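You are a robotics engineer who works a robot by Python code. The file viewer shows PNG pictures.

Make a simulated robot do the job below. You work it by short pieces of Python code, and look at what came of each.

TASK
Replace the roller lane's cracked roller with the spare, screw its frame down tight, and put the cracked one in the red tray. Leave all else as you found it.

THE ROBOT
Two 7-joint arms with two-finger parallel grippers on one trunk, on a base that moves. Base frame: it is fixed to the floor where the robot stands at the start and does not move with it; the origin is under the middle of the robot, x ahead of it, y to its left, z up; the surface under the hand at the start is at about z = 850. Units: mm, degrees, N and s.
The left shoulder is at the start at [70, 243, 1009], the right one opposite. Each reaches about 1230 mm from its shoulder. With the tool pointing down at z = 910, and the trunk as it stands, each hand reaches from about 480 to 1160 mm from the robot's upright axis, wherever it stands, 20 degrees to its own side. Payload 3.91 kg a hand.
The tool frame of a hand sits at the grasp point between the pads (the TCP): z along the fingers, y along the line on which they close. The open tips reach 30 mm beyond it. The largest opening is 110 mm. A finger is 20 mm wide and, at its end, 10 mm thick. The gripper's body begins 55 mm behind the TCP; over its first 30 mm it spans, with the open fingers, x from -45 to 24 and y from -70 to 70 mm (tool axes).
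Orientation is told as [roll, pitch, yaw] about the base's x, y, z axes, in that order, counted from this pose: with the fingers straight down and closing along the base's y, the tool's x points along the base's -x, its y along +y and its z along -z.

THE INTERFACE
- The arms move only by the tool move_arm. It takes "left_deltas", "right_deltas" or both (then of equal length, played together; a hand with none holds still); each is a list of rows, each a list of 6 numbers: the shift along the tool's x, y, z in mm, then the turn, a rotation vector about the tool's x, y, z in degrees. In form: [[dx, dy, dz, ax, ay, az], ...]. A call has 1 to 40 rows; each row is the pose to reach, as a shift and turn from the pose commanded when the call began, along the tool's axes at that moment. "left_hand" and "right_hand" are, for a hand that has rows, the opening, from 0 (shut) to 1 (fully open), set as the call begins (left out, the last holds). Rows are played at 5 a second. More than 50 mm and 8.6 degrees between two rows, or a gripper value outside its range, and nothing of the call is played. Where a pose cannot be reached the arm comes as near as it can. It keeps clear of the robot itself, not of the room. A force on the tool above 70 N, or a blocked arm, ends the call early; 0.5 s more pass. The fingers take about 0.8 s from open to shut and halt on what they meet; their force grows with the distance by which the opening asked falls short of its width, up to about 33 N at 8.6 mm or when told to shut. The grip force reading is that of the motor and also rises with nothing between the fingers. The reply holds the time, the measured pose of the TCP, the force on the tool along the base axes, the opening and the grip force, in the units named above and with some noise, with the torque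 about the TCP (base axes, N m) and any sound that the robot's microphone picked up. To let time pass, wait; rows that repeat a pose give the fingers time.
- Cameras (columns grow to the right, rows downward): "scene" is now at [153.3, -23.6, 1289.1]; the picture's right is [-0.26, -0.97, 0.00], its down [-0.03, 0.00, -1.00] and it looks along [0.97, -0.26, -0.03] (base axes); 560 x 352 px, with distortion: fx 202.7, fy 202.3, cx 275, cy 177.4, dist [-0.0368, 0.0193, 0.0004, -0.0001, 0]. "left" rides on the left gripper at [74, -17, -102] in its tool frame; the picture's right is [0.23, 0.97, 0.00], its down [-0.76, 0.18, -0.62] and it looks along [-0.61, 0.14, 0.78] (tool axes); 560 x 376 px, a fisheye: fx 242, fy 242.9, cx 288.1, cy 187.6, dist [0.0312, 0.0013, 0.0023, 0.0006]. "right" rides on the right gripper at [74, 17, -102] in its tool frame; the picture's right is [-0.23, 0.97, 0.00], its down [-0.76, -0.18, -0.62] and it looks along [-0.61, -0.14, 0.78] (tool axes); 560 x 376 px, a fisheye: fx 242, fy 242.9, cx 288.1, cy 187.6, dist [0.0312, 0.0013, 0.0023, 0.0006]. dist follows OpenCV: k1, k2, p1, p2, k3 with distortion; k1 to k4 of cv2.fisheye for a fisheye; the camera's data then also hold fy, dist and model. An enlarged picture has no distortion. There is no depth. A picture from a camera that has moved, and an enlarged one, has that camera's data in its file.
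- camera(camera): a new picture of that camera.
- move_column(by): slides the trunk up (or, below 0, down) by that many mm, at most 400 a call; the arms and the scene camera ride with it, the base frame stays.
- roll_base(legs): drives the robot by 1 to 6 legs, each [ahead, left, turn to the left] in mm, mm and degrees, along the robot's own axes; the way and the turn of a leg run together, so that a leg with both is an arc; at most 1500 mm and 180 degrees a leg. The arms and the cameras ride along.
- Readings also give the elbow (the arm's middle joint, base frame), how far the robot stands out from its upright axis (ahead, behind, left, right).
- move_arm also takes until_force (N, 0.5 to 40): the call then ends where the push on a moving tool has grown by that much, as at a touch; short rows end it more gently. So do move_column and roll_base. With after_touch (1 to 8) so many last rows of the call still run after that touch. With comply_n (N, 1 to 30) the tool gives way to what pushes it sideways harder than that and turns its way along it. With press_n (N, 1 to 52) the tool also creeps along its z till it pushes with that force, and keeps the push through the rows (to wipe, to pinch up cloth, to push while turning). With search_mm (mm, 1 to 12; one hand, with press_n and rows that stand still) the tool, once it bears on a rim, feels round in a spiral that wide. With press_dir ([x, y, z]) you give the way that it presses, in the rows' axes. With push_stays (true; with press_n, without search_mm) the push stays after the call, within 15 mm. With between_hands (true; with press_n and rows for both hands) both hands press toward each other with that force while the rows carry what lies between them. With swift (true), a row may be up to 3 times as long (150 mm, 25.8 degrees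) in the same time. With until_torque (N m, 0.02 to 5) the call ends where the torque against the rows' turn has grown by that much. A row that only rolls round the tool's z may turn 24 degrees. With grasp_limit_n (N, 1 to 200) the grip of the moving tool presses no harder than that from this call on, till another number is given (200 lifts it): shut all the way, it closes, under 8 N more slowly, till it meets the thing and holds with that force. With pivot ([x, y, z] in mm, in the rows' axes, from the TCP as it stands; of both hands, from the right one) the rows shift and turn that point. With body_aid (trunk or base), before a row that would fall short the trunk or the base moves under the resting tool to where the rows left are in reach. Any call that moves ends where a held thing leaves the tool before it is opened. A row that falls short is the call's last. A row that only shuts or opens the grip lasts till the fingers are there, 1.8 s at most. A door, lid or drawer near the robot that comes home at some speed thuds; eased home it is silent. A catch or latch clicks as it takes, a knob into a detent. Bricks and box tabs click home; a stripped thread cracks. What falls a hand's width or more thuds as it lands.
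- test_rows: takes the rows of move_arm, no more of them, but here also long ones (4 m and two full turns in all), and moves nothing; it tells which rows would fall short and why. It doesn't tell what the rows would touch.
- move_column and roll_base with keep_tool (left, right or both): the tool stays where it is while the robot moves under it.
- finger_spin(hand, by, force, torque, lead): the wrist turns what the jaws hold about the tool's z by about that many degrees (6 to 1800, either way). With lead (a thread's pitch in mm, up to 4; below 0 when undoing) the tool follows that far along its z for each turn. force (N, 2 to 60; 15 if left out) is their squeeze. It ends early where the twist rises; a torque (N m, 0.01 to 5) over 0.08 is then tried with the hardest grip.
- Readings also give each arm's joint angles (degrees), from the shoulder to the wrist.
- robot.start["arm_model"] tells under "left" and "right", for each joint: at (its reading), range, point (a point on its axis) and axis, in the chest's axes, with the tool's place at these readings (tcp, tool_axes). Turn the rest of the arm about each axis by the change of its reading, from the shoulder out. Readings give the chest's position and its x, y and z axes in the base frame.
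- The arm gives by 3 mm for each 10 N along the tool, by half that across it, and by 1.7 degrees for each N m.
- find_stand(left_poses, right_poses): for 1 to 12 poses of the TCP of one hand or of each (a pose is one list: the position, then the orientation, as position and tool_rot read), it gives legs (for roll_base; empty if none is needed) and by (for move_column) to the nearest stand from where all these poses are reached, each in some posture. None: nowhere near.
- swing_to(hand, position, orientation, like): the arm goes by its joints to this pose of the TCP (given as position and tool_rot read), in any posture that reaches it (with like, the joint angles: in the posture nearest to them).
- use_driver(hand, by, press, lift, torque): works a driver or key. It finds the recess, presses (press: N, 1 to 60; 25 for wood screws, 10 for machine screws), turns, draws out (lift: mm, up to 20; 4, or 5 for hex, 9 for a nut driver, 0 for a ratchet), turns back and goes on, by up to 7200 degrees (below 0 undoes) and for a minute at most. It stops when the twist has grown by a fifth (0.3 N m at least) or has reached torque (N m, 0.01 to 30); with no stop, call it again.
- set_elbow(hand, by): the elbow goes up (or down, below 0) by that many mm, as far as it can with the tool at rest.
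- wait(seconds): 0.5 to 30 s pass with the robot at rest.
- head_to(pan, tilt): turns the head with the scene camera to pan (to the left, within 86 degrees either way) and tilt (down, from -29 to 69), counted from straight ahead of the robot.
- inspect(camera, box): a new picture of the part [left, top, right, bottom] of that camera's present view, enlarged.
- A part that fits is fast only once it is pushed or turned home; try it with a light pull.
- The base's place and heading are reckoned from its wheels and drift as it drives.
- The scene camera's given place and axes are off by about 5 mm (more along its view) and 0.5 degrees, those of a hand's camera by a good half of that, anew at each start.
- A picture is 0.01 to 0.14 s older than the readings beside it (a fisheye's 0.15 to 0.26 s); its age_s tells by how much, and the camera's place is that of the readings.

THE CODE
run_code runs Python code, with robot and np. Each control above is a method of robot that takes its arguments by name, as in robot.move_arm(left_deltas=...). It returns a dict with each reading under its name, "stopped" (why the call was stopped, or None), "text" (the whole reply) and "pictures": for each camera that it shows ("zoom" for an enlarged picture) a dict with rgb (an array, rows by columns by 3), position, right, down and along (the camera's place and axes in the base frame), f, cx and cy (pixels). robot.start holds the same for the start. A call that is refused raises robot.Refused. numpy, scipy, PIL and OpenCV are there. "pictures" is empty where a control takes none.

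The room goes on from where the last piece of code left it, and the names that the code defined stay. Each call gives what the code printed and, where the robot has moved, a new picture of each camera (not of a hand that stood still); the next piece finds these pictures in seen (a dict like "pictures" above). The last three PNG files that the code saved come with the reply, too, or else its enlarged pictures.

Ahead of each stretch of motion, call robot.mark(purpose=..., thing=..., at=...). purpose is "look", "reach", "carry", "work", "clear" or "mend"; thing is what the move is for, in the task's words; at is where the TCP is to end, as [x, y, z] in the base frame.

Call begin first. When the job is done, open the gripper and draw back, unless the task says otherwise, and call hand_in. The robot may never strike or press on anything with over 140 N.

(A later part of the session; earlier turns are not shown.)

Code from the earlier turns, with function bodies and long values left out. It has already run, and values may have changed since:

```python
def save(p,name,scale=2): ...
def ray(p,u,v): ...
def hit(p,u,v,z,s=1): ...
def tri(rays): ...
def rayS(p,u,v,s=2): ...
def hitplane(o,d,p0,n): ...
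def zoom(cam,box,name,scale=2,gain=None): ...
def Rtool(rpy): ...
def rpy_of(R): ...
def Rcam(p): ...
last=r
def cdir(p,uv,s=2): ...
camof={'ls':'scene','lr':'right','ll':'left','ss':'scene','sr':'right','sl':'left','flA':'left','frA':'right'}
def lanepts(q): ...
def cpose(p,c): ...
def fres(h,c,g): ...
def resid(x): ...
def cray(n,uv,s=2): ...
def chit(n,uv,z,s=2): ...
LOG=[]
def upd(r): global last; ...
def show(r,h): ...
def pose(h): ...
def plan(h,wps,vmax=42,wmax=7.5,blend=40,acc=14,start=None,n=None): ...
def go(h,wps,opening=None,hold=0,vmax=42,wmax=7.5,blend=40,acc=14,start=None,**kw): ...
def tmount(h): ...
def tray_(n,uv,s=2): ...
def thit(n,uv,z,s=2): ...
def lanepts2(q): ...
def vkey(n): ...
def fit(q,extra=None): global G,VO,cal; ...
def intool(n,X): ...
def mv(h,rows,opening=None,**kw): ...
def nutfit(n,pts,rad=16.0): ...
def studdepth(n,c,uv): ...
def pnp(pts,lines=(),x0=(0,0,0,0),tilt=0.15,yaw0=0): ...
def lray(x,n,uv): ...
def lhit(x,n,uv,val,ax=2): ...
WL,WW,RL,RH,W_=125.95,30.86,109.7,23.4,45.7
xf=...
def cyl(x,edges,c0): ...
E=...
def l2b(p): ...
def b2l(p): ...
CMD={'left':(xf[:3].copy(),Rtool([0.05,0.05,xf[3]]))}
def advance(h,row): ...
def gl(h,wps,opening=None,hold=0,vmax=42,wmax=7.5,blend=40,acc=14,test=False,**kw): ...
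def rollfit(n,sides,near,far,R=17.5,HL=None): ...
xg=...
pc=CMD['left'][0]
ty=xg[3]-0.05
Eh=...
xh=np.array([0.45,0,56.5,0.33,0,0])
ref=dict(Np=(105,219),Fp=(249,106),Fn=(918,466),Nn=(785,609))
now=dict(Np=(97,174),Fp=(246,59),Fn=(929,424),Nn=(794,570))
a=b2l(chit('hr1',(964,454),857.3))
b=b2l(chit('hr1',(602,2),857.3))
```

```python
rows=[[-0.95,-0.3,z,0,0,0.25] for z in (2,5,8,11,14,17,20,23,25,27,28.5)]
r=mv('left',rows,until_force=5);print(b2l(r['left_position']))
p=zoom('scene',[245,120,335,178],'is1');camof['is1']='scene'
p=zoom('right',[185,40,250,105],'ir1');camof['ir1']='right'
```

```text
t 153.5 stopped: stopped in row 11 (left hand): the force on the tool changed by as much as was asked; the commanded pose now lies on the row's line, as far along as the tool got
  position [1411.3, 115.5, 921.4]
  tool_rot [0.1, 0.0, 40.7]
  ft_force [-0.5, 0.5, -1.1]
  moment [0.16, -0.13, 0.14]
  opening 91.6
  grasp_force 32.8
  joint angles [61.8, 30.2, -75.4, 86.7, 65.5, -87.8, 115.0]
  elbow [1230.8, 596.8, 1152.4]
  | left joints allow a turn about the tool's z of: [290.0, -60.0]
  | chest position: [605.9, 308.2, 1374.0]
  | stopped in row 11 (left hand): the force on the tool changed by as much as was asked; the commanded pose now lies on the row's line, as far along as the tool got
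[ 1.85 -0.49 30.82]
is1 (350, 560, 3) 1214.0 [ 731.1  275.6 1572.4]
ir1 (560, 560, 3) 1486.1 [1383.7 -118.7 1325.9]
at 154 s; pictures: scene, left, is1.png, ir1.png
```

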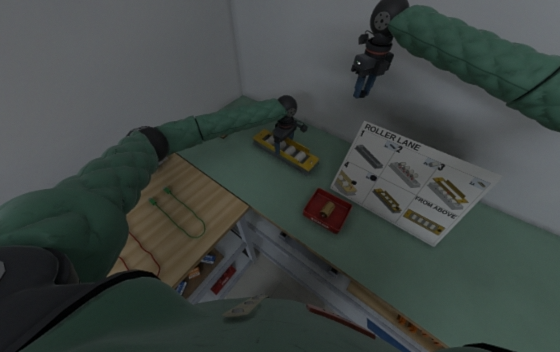

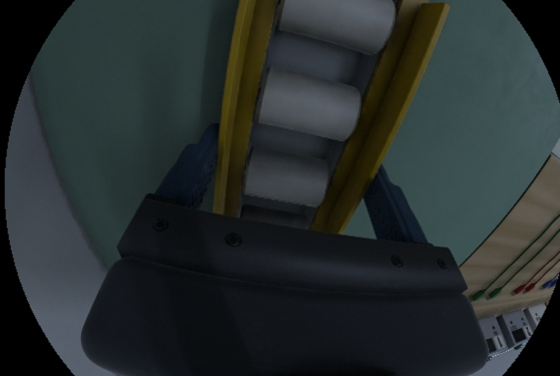

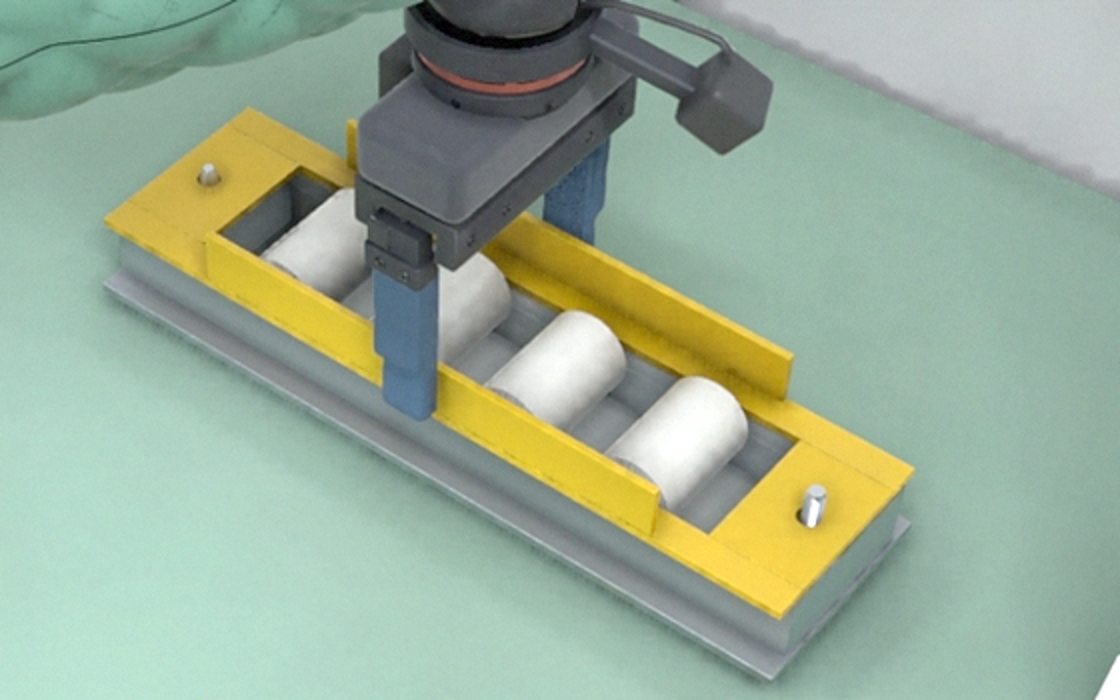

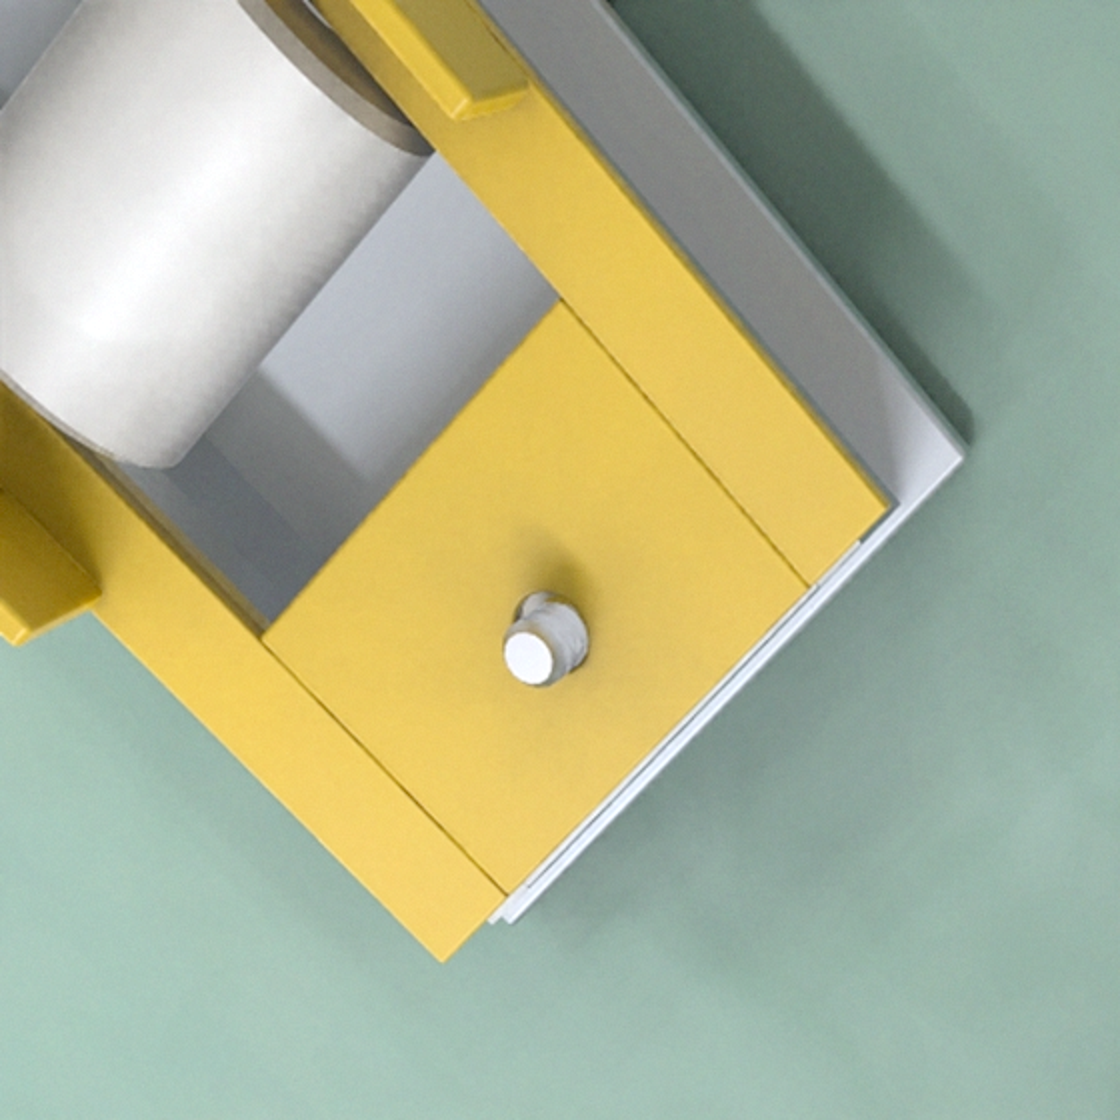

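```python
advance('left',[-0.95,-0.3,25.3,0,0,0.25])
robot.mark(purpose="clear",thing="roller lane's frame",at=l2b([40,200,190]))
r=mv('left',[[0]*6],opening=108)
pc=CMD['left'][0]
rl=plan('left',[([pc[0],pc[1],115],0),([40,200,190],-70)],vmax=40,wmax=8,blend=40,acc=10,start=CMD['left'])
ps=np.mean([l['right_position'] for l in LOG[-12:]],0);es=np.mean([l['right_tool_rot'] for l in LOG[-12:]],0);print(ps,es)
CMD['right']=(ps,Rtool(es))
rr=plan('right',[([1296.3,16,1170],-165.3),([1296.3,16,990],-165.3)],vmax=36,blend=70,acc=9,start=CMD['right'])
rr=[[0.]*6]*3+rr+[rr[-1]]
N=max(len(rr),len(rl));rr+=[rr[-1]]*(N-len(rr));rl+=[rl[-1]]*(N-len(rl))
t=robot.test_rows(left_deltas=rl,right_deltas=rr)['text'];print(t)
assert 'every row' in t
robot.mark(purpose="carry",thing="thumb nut onto the frame's stud",at=[1296.3,16,931])
r=upd(robot.move_arm(left_deltas=rl,right_deltas=rr));show(r,'right');show(r,'left');advance('left',rl[-1]);advance('right',rr[-1])
p=zoom('right',[220,45,390,215],'k1');camof['k1']='right'
p=zoom('right',[230,110,340,220],'k2');camof['k2']='right'
p=zoom('scene',[245,120,335,178],'ks1');camof['ks1']='scene'
```

```text
t 154.2 stopped: None
  position [1411.3, 115.0, 921.6]
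  tool_rot [0.1, 0.0, 40.7]
  ft_force [-0.1, 0.4, 0.3]
  moment [0.0, 0.01, 0.02]
  opening 108.4
  grasp_force 0.0
  joint angles [61.8, 30.2, -75.4, 86.6, 65.5, -87.9, 115.0]
  elbow [1233.9, 591.5, 1152.5]
  | left joints allow a turn about the tool's z of: [290.0, -60.0]
  | chest position: [605.8, 308.2, 1374.1]
[1308.58 -118.99 1224.83] [  -0.18    0.31 -165.3 ]
every row is in reach
t 158.5 stopped: None
  position [1295.2, 13.2, 989.1]
  tool_rot [0.0, 0.0, -165.4]
  ft_force [-1.0, -0.4, -0.3]
  moment [-0.01, 0.0, 0.02]
  opening 30.6
  grasp_force 32.4
  joint angles [70.9, 30.3, -85.0, 98.3, 72.5, -87.4, -147.5]
  elbow [918.2, -325.3, 1218.0]
  | left joints allow a turn about the tool's z of: [220.0, -120.0]
  | right joints allow a turn about the tool's z of: [340.0, -20.0]
  | chest position: [607.6, 312.1, 1373.1]
t 158.5 stopped: None
  position [1309.9, 293.1, 1080.3]
  tool_rot [0.1, -0.2, -29.3]
  ft_force [-0.3, -0.5, 0.5]
  moment [-0.03, 0.0, -0.02]
  opening 108.4
  grasp_force 0.1
  joint angles [68.4, 53.2, -74.8, 117.5, 76.9, -93.5, 53.4]
  elbow [1197.2, 785.5, 1253.2]
  | left joints allow a turn about the tool's z of: [220.0, -120.0]
  | right joints allow a turn about the tool's z of: [340.0, -20.0]
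  | chest position: [607.6, 312.1, 1373.1]
k1 (560, 560, 3) 678.5 [1372.2   14.9 1092. ]
k2 (560, 560, 3) 1173.1 [1372.2   14.9 1092. ]
ks1 (350, 560, 3) 1214.0 [ 730.4  279.2 1572.9]
at 158 s; pictures: scene, right, left, k1.png, k2.png, ks1.png
```

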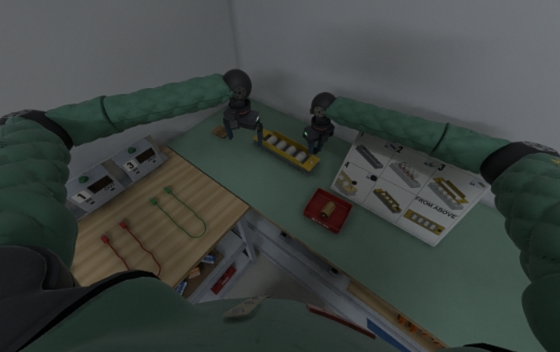

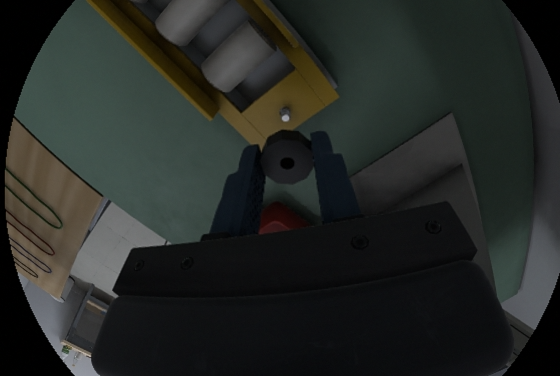

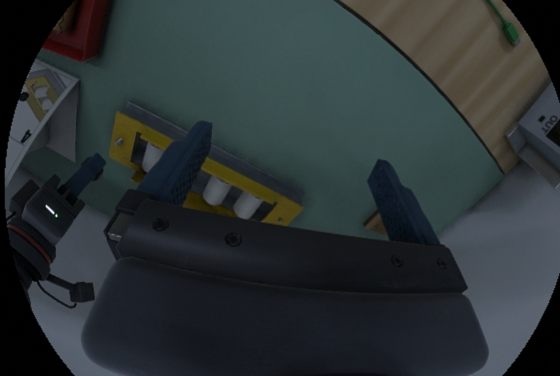

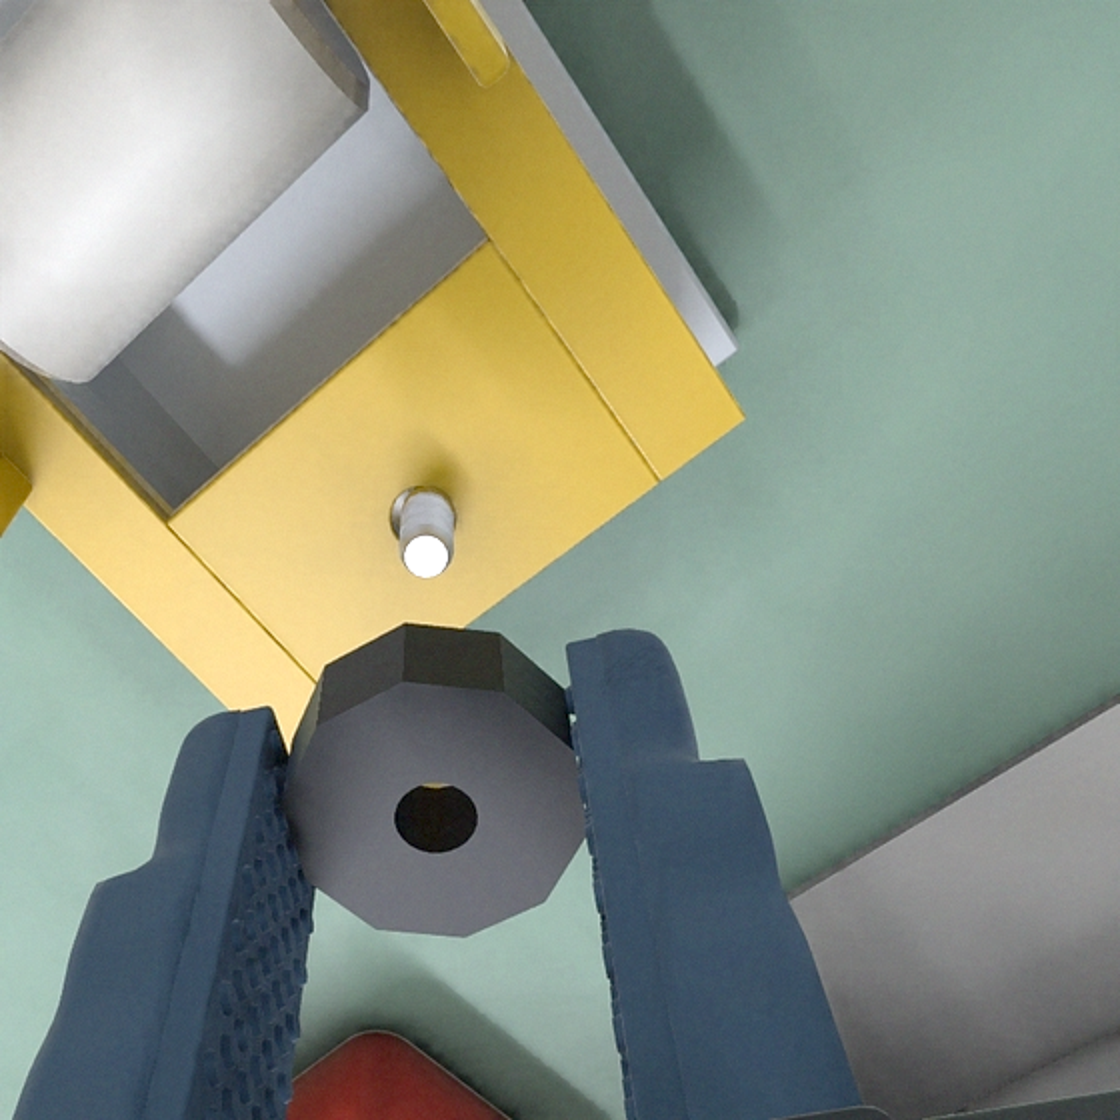

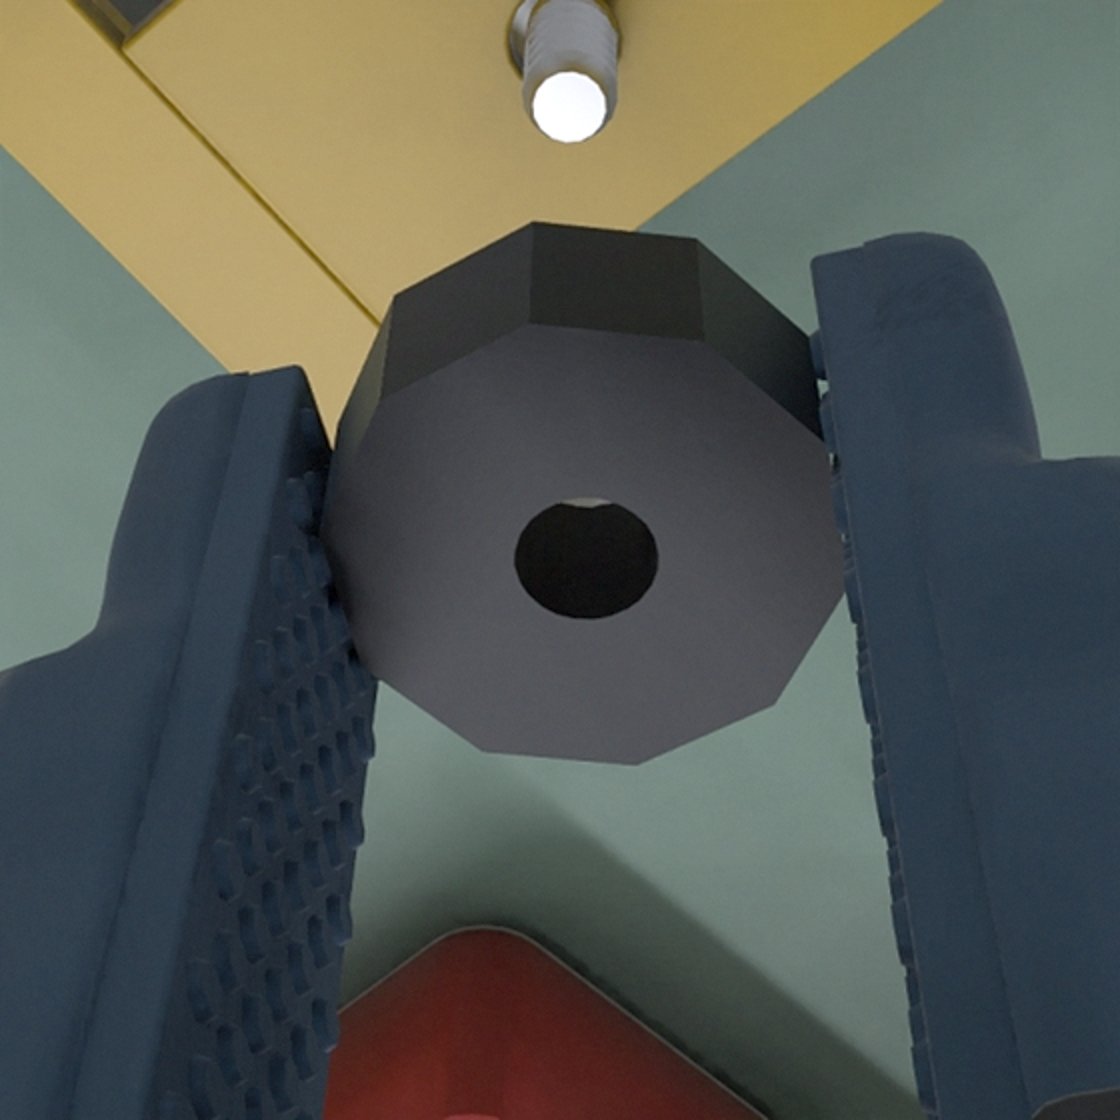

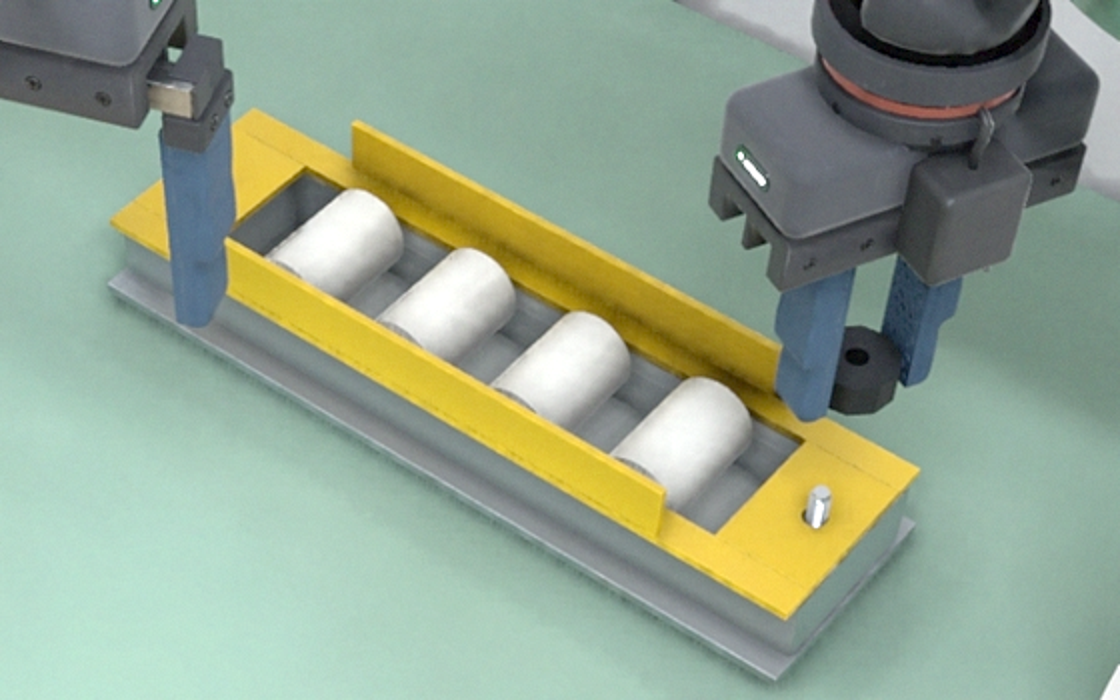

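```python
xk=pnp([('k1',(489,239),(-WL,-WW,0)),('k1',(169,523),(-WL,WW,0)),('k1',(746,418),(-167.63,-45.54,0)),('k1',(660,481),(-167.63,-WW,0)),('k1',(737,349),(-169.08,-49.35-.8,-33.24))],x0=(-150,0,100,154))
for z in (84,85,86,87): print(thit('k2',(569.5,107),z))
o1=tri([cray('k2',(569.5,107)),cray('ks1',(820.5,492))]);o2=tri([cray('k2',(586.5,558)),cray('ks1',(856.5,356))]);print(o1,o2,Rtool(last['right_tool_rot']).T@(o1[0]-o2[0]))
print(nutfit('k2',{0:(528,324),1:(702,341),4:(776,704),5:(638,765),6:(484,751),9:(381,399)}))
```

```text
tcp in lane [-151.09   -1.82  100.96  154.17    0.03    0.07] cost 3.6 max 0.575
[ 0.9  -1.66 84.  ]
[ 0.51 -1.76 85.  ]
[ 0.11 -1.87 86.  ]
[-0.28 -1.97 87.  ]
(array([1296.66,   15.81,  904.  ]), [1.35, 1.35]) (array([1296.88,   13.48,  973.65]), [0.8, 0.8]) [ 0.38 -2.32 69.65]
(array([-0.74, -0.2 , 17.71,  1.27]), 0.06)
at 158 s; pictures: none, as the robot has not moved
```

```python
rows=[[.5*a_,-1.8*a_,44*b_,0,0,0] for a_,b_ in((.4,.12),(.9,.42),(1,.75),(1,.95),(1,1))]
r=mv('right',rows)
r=mv('right',[[0,0,z,0,0,0] for z in (2.5,5,7,9,11,13,15,17,19)],until_force=4)
p=zoom('right',[230,110,340,220],'k3');camof['k3']='right'
p=zoom('scene',[286,138,334,172],'ks3');camof['ks3']='scene'
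```

```text
t 159.9 stopped: None
  position [1295.2, 15.6, 945.8]
  tool_rot [0.0, 0.0, -165.4]
  ft_force [-0.8, 0.7, 0.5]
  moment [0.01, 0.02, -0.01]
  opening 30.6
  grasp_force 31.7
  joint angles [68.5, 29.6, -86.2, 96.4, 70.1, -84.9, -148.2]
  elbow [917.1, -317.9, 1196.4]
  | right joints allow a turn about the tool's z of: [340.0, -20.0]
  | chest position: [607.5, 312.2, 1373.1]
t 162.3 stopped: stopped in row 9 (right hand): the force on the tool changed by as much as was asked; the commanded pose now lies on the row's line, as far along as the tool got
  position [1296.1, 17.0, 928.7]
  tool_rot [0.0, 0.0, -165.4]
  ft_force [-0.9, 2.1, -1.2]
  moment [-0.02, 0.01, 0.01]
  opening 30.6
  grasp_force 32.1
  joint angles [67.6, 29.3, -86.6, 95.4, 69.4, -84.0, -148.6]
  elbow [917.8, -314.5, 1188.5]
  | right joints allow a turn about the tool's z of: [350.0, -20.0]
  | chest position: [607.6, 312.4, 1373.0]
  | stopped in row 9 (right hand): the force on the tool changed by as much as was asked; the commanded pose now lies on the row's line, as far along as the tool got
k3 (560, 560, 3) 1173.1 [1371.5   17.7 1031.1]
ks3 (350, 560, 3) 2072.4 [ 730.4  279.6 1572.9]
at 162 s; pictures: scene, right, k3.png, ks3.png
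```

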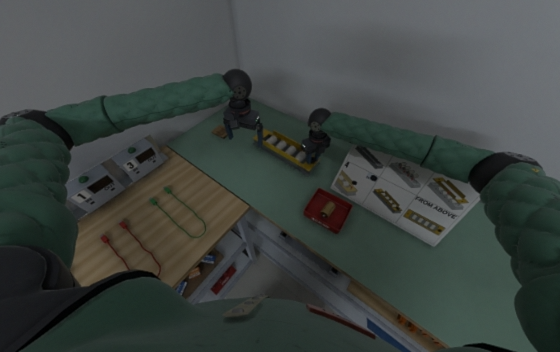

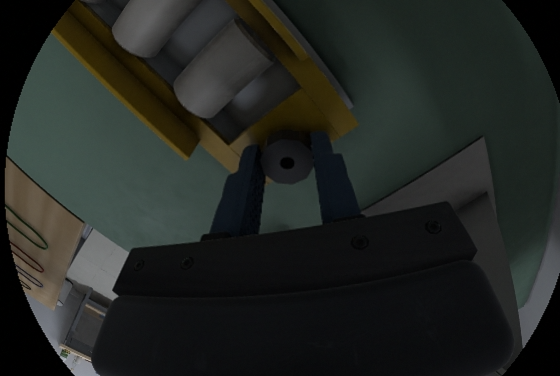

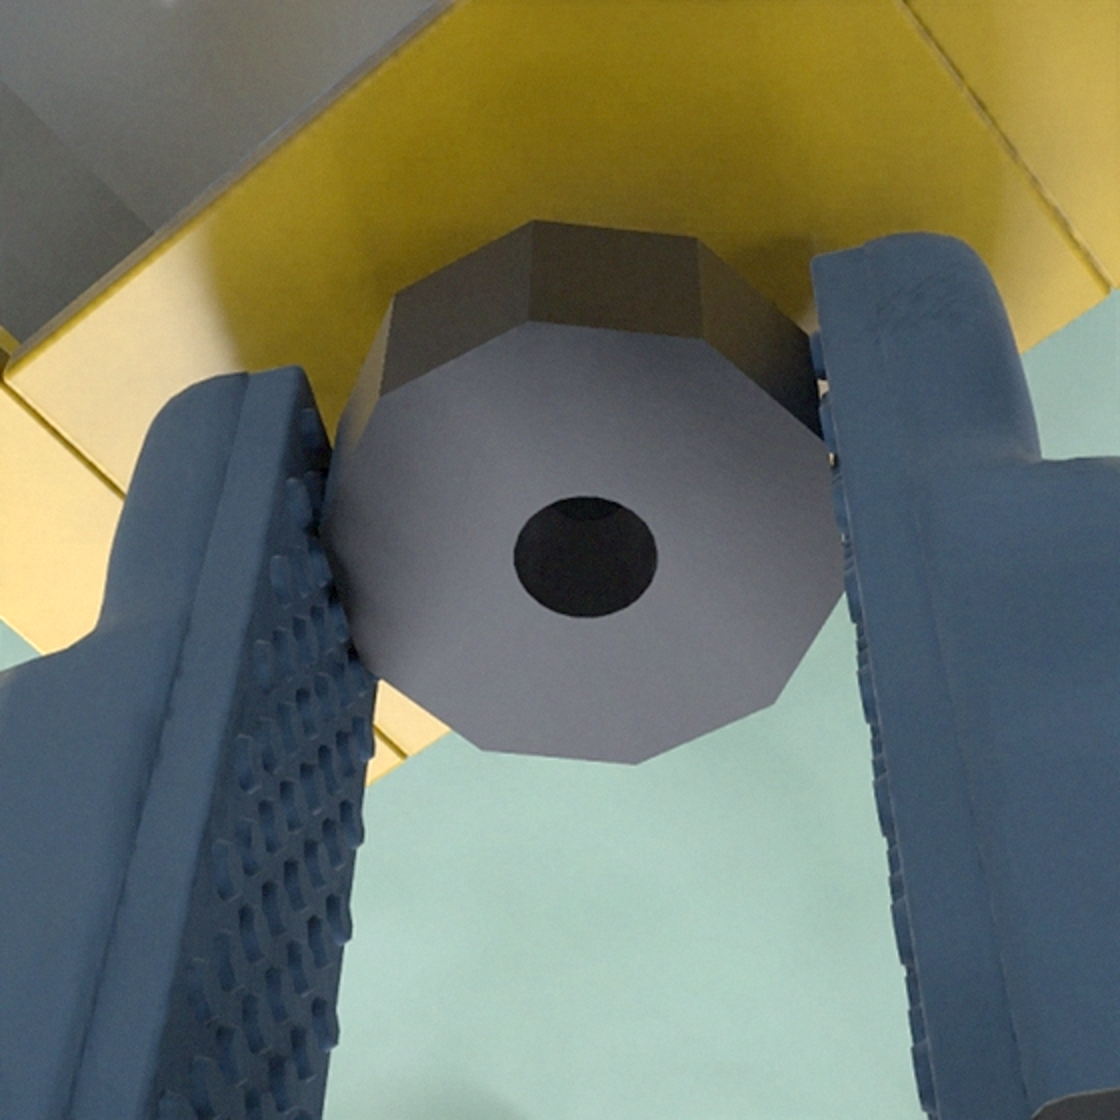

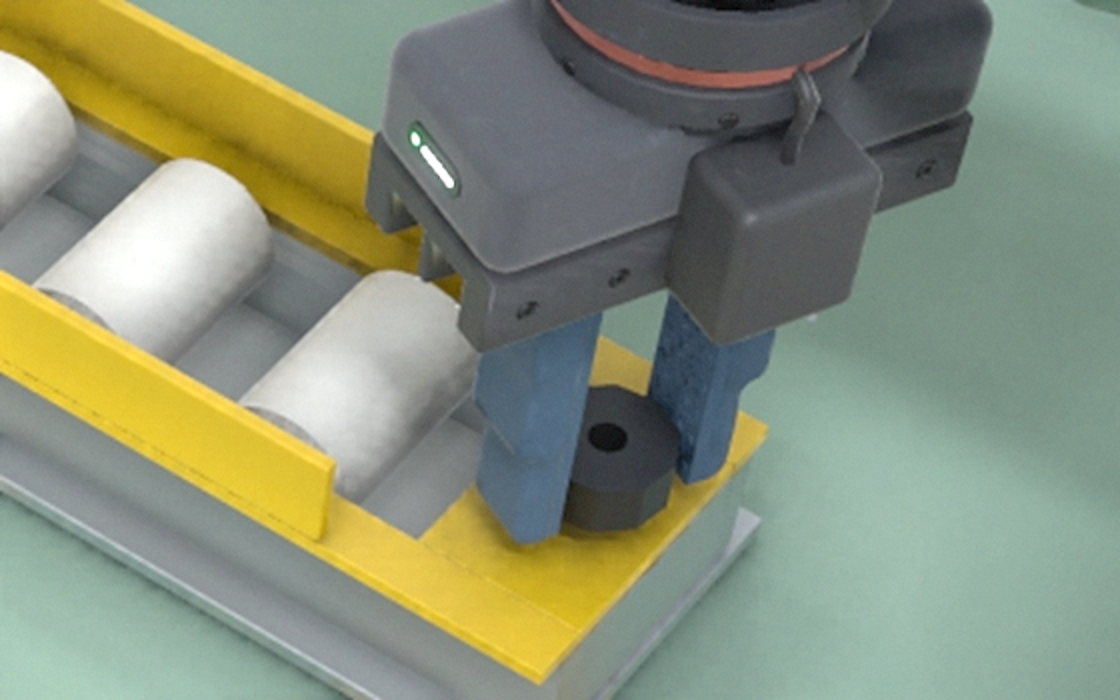

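```python
robot.mark(purpose="work",thing="thumb nut of the frame (screw down tight)",at=[1296,16.5,924])
rows=[[0,-0.3*(a_<100),0.8+1.25*a_/360,0,0,a_] for a_ in [6,22]+list(np.arange(45,276,23))+[288]]
for r_ in rows: r_[1]=-0.3
r=mv('right',rows,until_torque=0.25)
p=zoom('right',[230,110,340,220],'k4');camof['k4']='right'
p=zoom('scene',[286,138,334,172],'ks4');camof['ks4']='scene'
```

```text
t 165.6 stopped: None
  position [1295.6, 15.5, 927.0]
  tool_rot [-0.1, -0.3, -93.7]
  ft_force [2.8, -0.8, 1.0]
  moment [-0.01, -0.04, 0.05]
  opening 30.6
  grasp_force 32.5
  joint angles [41.1, 19.2, -49.1, 95.2, 43.4, -107.6, 124.1]
  elbow [855.7, -205.5, 996.9]
  | right joints allow a turn about the tool's z of: [60.0, -310.0]
  | chest position: [605.4, 311.8, 1373.9]
k4 (560, 560, 3) 1173.1 [1318.2   88.4 1029.6]
ks4 (350, 560, 3) 2072.4 [ 730.1  280.1 1573.3]
at 166 s; pictures: scene, right, k4.png, ks4.png
```

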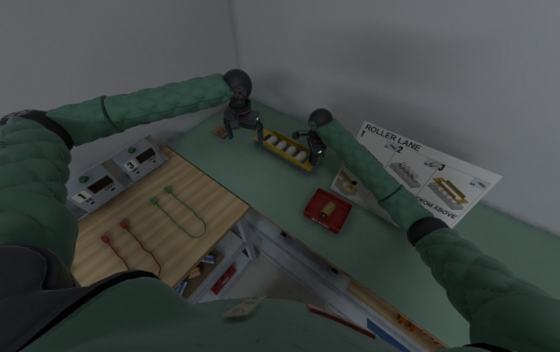

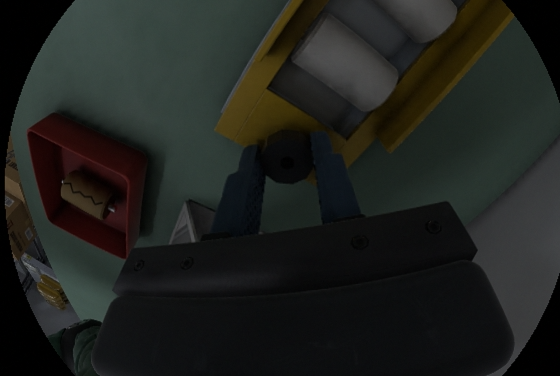

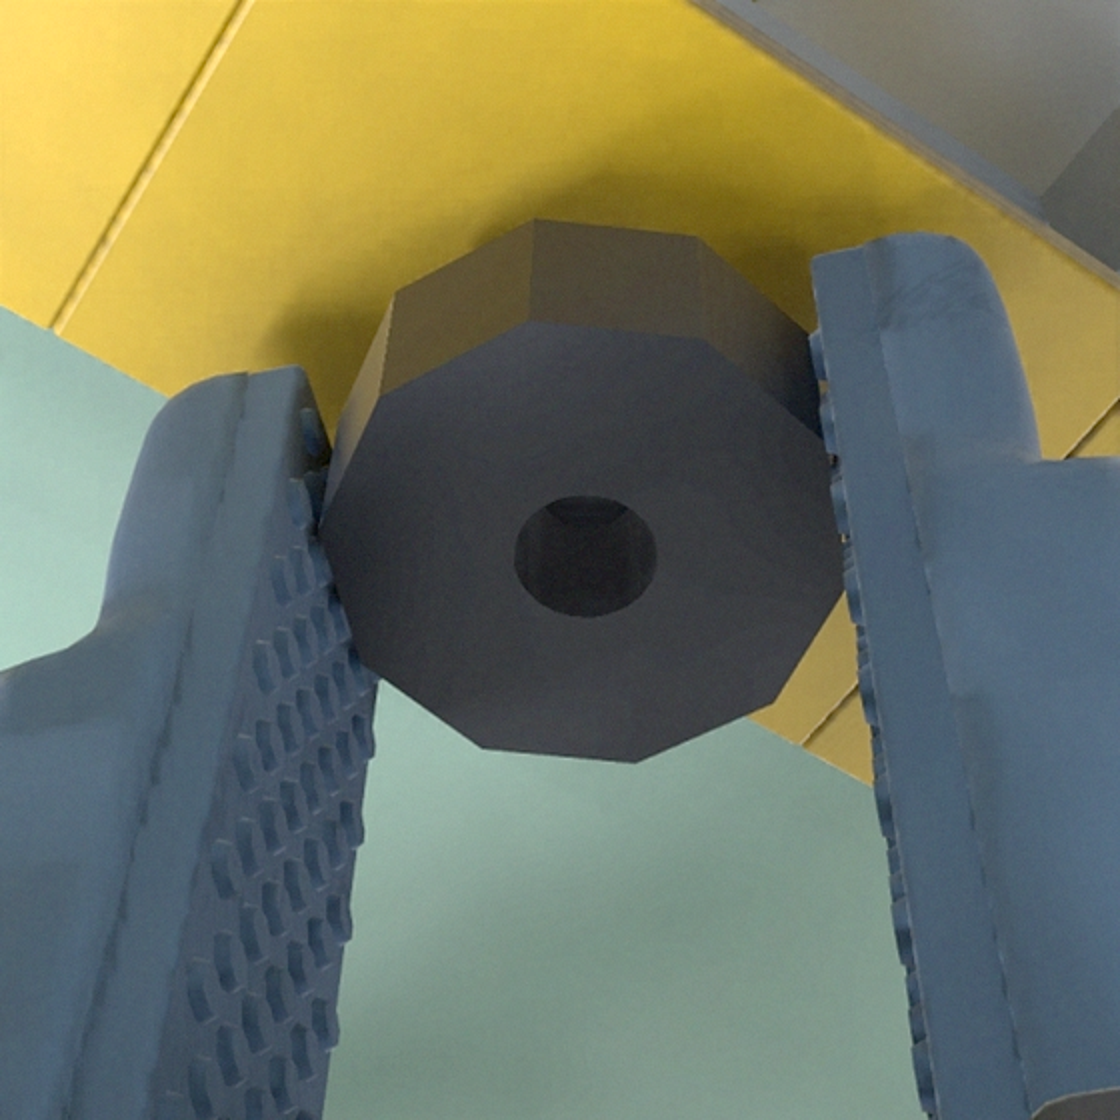

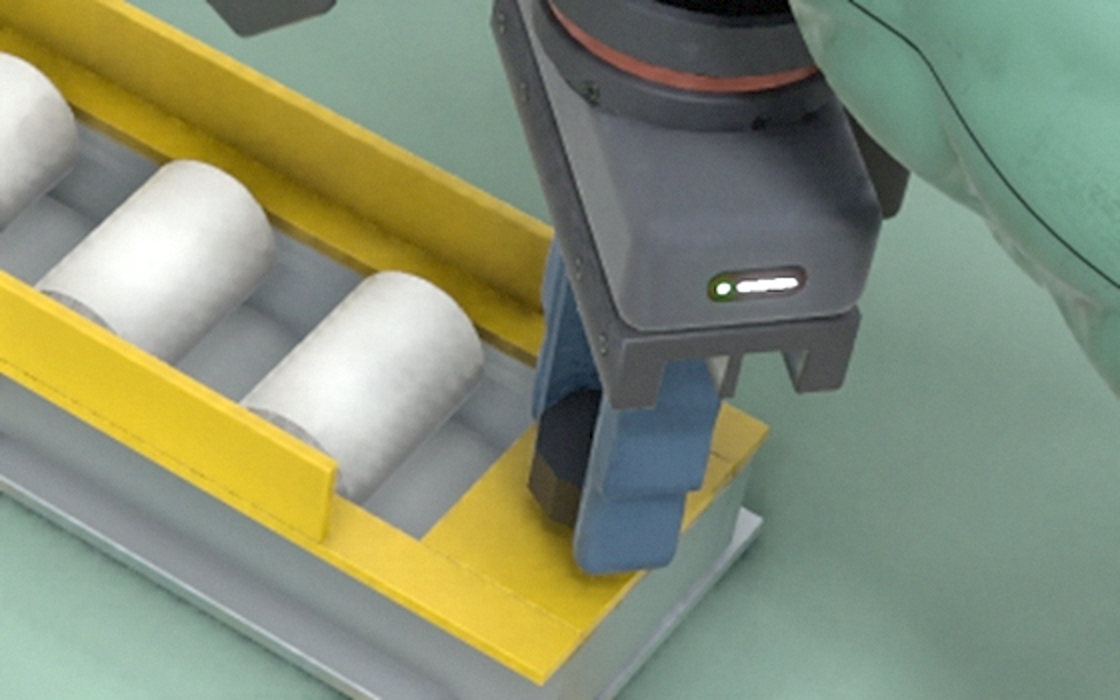

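```python
def q(h,rows,opening=None,**kw):
    a={h+'_deltas':[[float(v) for v in r_] for r_ in rows]}
    if opening is not None: a[h+'_hand']=float(opening/110)
    r=upd(robot.move_arm(**a,**kw))
    known=('time','left_','right_','trunk','robot x','stands','chest','head','right joints','left joints')
    ex=[l for l in r['text'].split('\n') if not l.startswith(known)]
    print(r['time'],r[h+'_position'],r[h+'_tool_rot'],'F',r[h+'_ft_force'],'M',r[h+'_moment'],'op',r[h+'_opening'],'j7',r[h+'_joint angles'][6],'elb',r[h+'_elbow'][2],ex)
    return r
def angles(A):
    s=np.sign(A);A=abs(A);n=int(np.ceil((A-20)/23.5));return [s*a_ for a_ in list(np.linspace(10,A-10,n+1))+[A]]
r=q('right',[[0]*6],opening=42)
r=q('right',[[0,-0.63,0,0,0,a_] for a_ in angles(-288)])
p=zoom('right',[230,110,340,220],'k5');camof['k5']='right'
```

```text
166.2 [1295.1, 17.6, 927.0] [-0.2, -0.3, -93.2] F [0.2, 0.4, -0.6] M [0.0, -0.02, -0.01] op 41.8 j7 123.7 elb 1000.7 []
169.6 [1294.8, 17.3, 927.7] [0.2, 0.0, -165.1] F [-0.3, -0.1, 0.1] M [0.0, 0.02, 0.02] op 41.8 j7 -147.9 elb 1208.8 []
k5 (560, 560, 3) 1173.1 [1370.2   18.9 1029.5]
at 170 s; pictures: scene, right, k5.png
```

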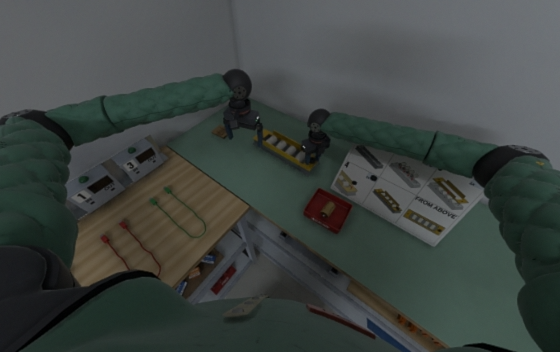

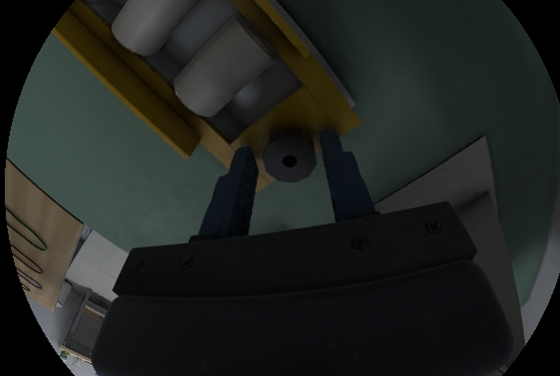

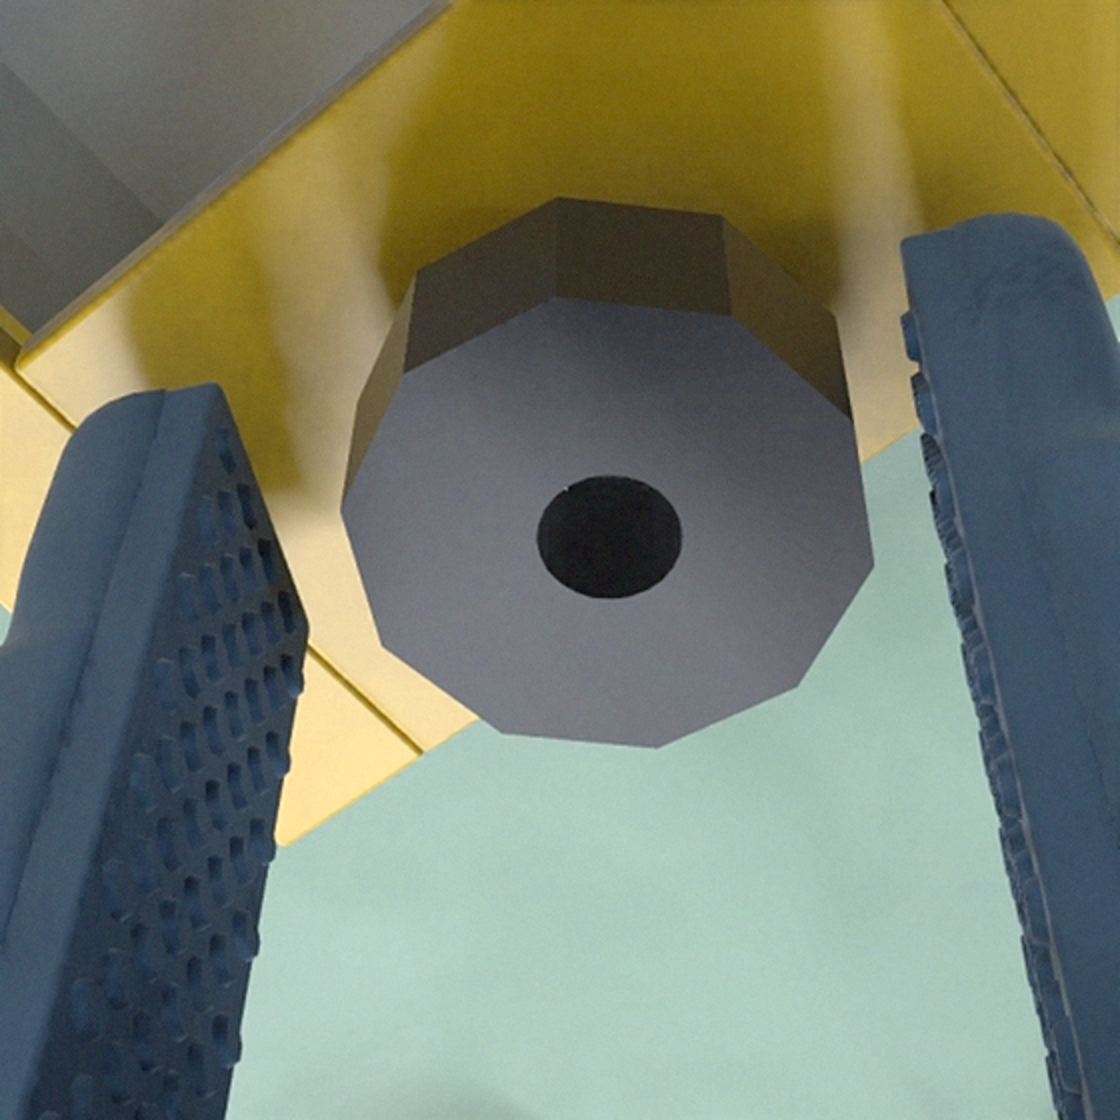

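```python
nf,e=nutfit('k5',dict(enumerate([(555,297),(731,315),(851,418),(874,564),(797,687),(657,748),(503,733),(381,645),(341,510),(404,374)])));print(nf,e)
r=q('right',[[nf[0]+0.2,nf[1]+0.2,0.5,0,0,0]],opening=0)
turned=288
def stroke(A=180,tq=0.2,lead=1.2):
    return q('right',[[0,0,lead*a_/360,0,0,a_] for a_ in angles(A)],until_torque=tq)
def back(A=180):
    q('right',[[0]*6],opening=42)
    q('right',[[0,0,0,0,0,a_] for a_ in angles(-A)])
    return q('right',[[0]*6],opening=0)
r=stroke();turned+=180
if r['stopped'] is None and r['right_elbow'][2]>1120 and 'leant' not in r['text']:
    back();r=stroke();turned+=180
p=zoom('right',[230,110,340,220],'k6');camof['k6']='right'
```

```text
[ 0.87  1.54 17.06  1.71] 0.1
170.2 [1295.7, 15.1, 927.1] [0.3, -0.3, -165.1] F [-3.9, -1.6, 2.2] M [-0.01, 0.03, -0.01] op 30.8 j7 -148.1 elb 1208.8 []
172.4 [1297.2, 15.1, 926.4] [0.0, -0.1, 14.5] F [3.8, 1.5, 0.6] M [0.03, -0.05, 0.07] op 30.8 j7 25.4 elb 1092.2 []
k6 (560, 560, 3) 1173.1 [1222.2   13.5 1028.9]
at 172 s; pictures: scene, right, k6.png
```

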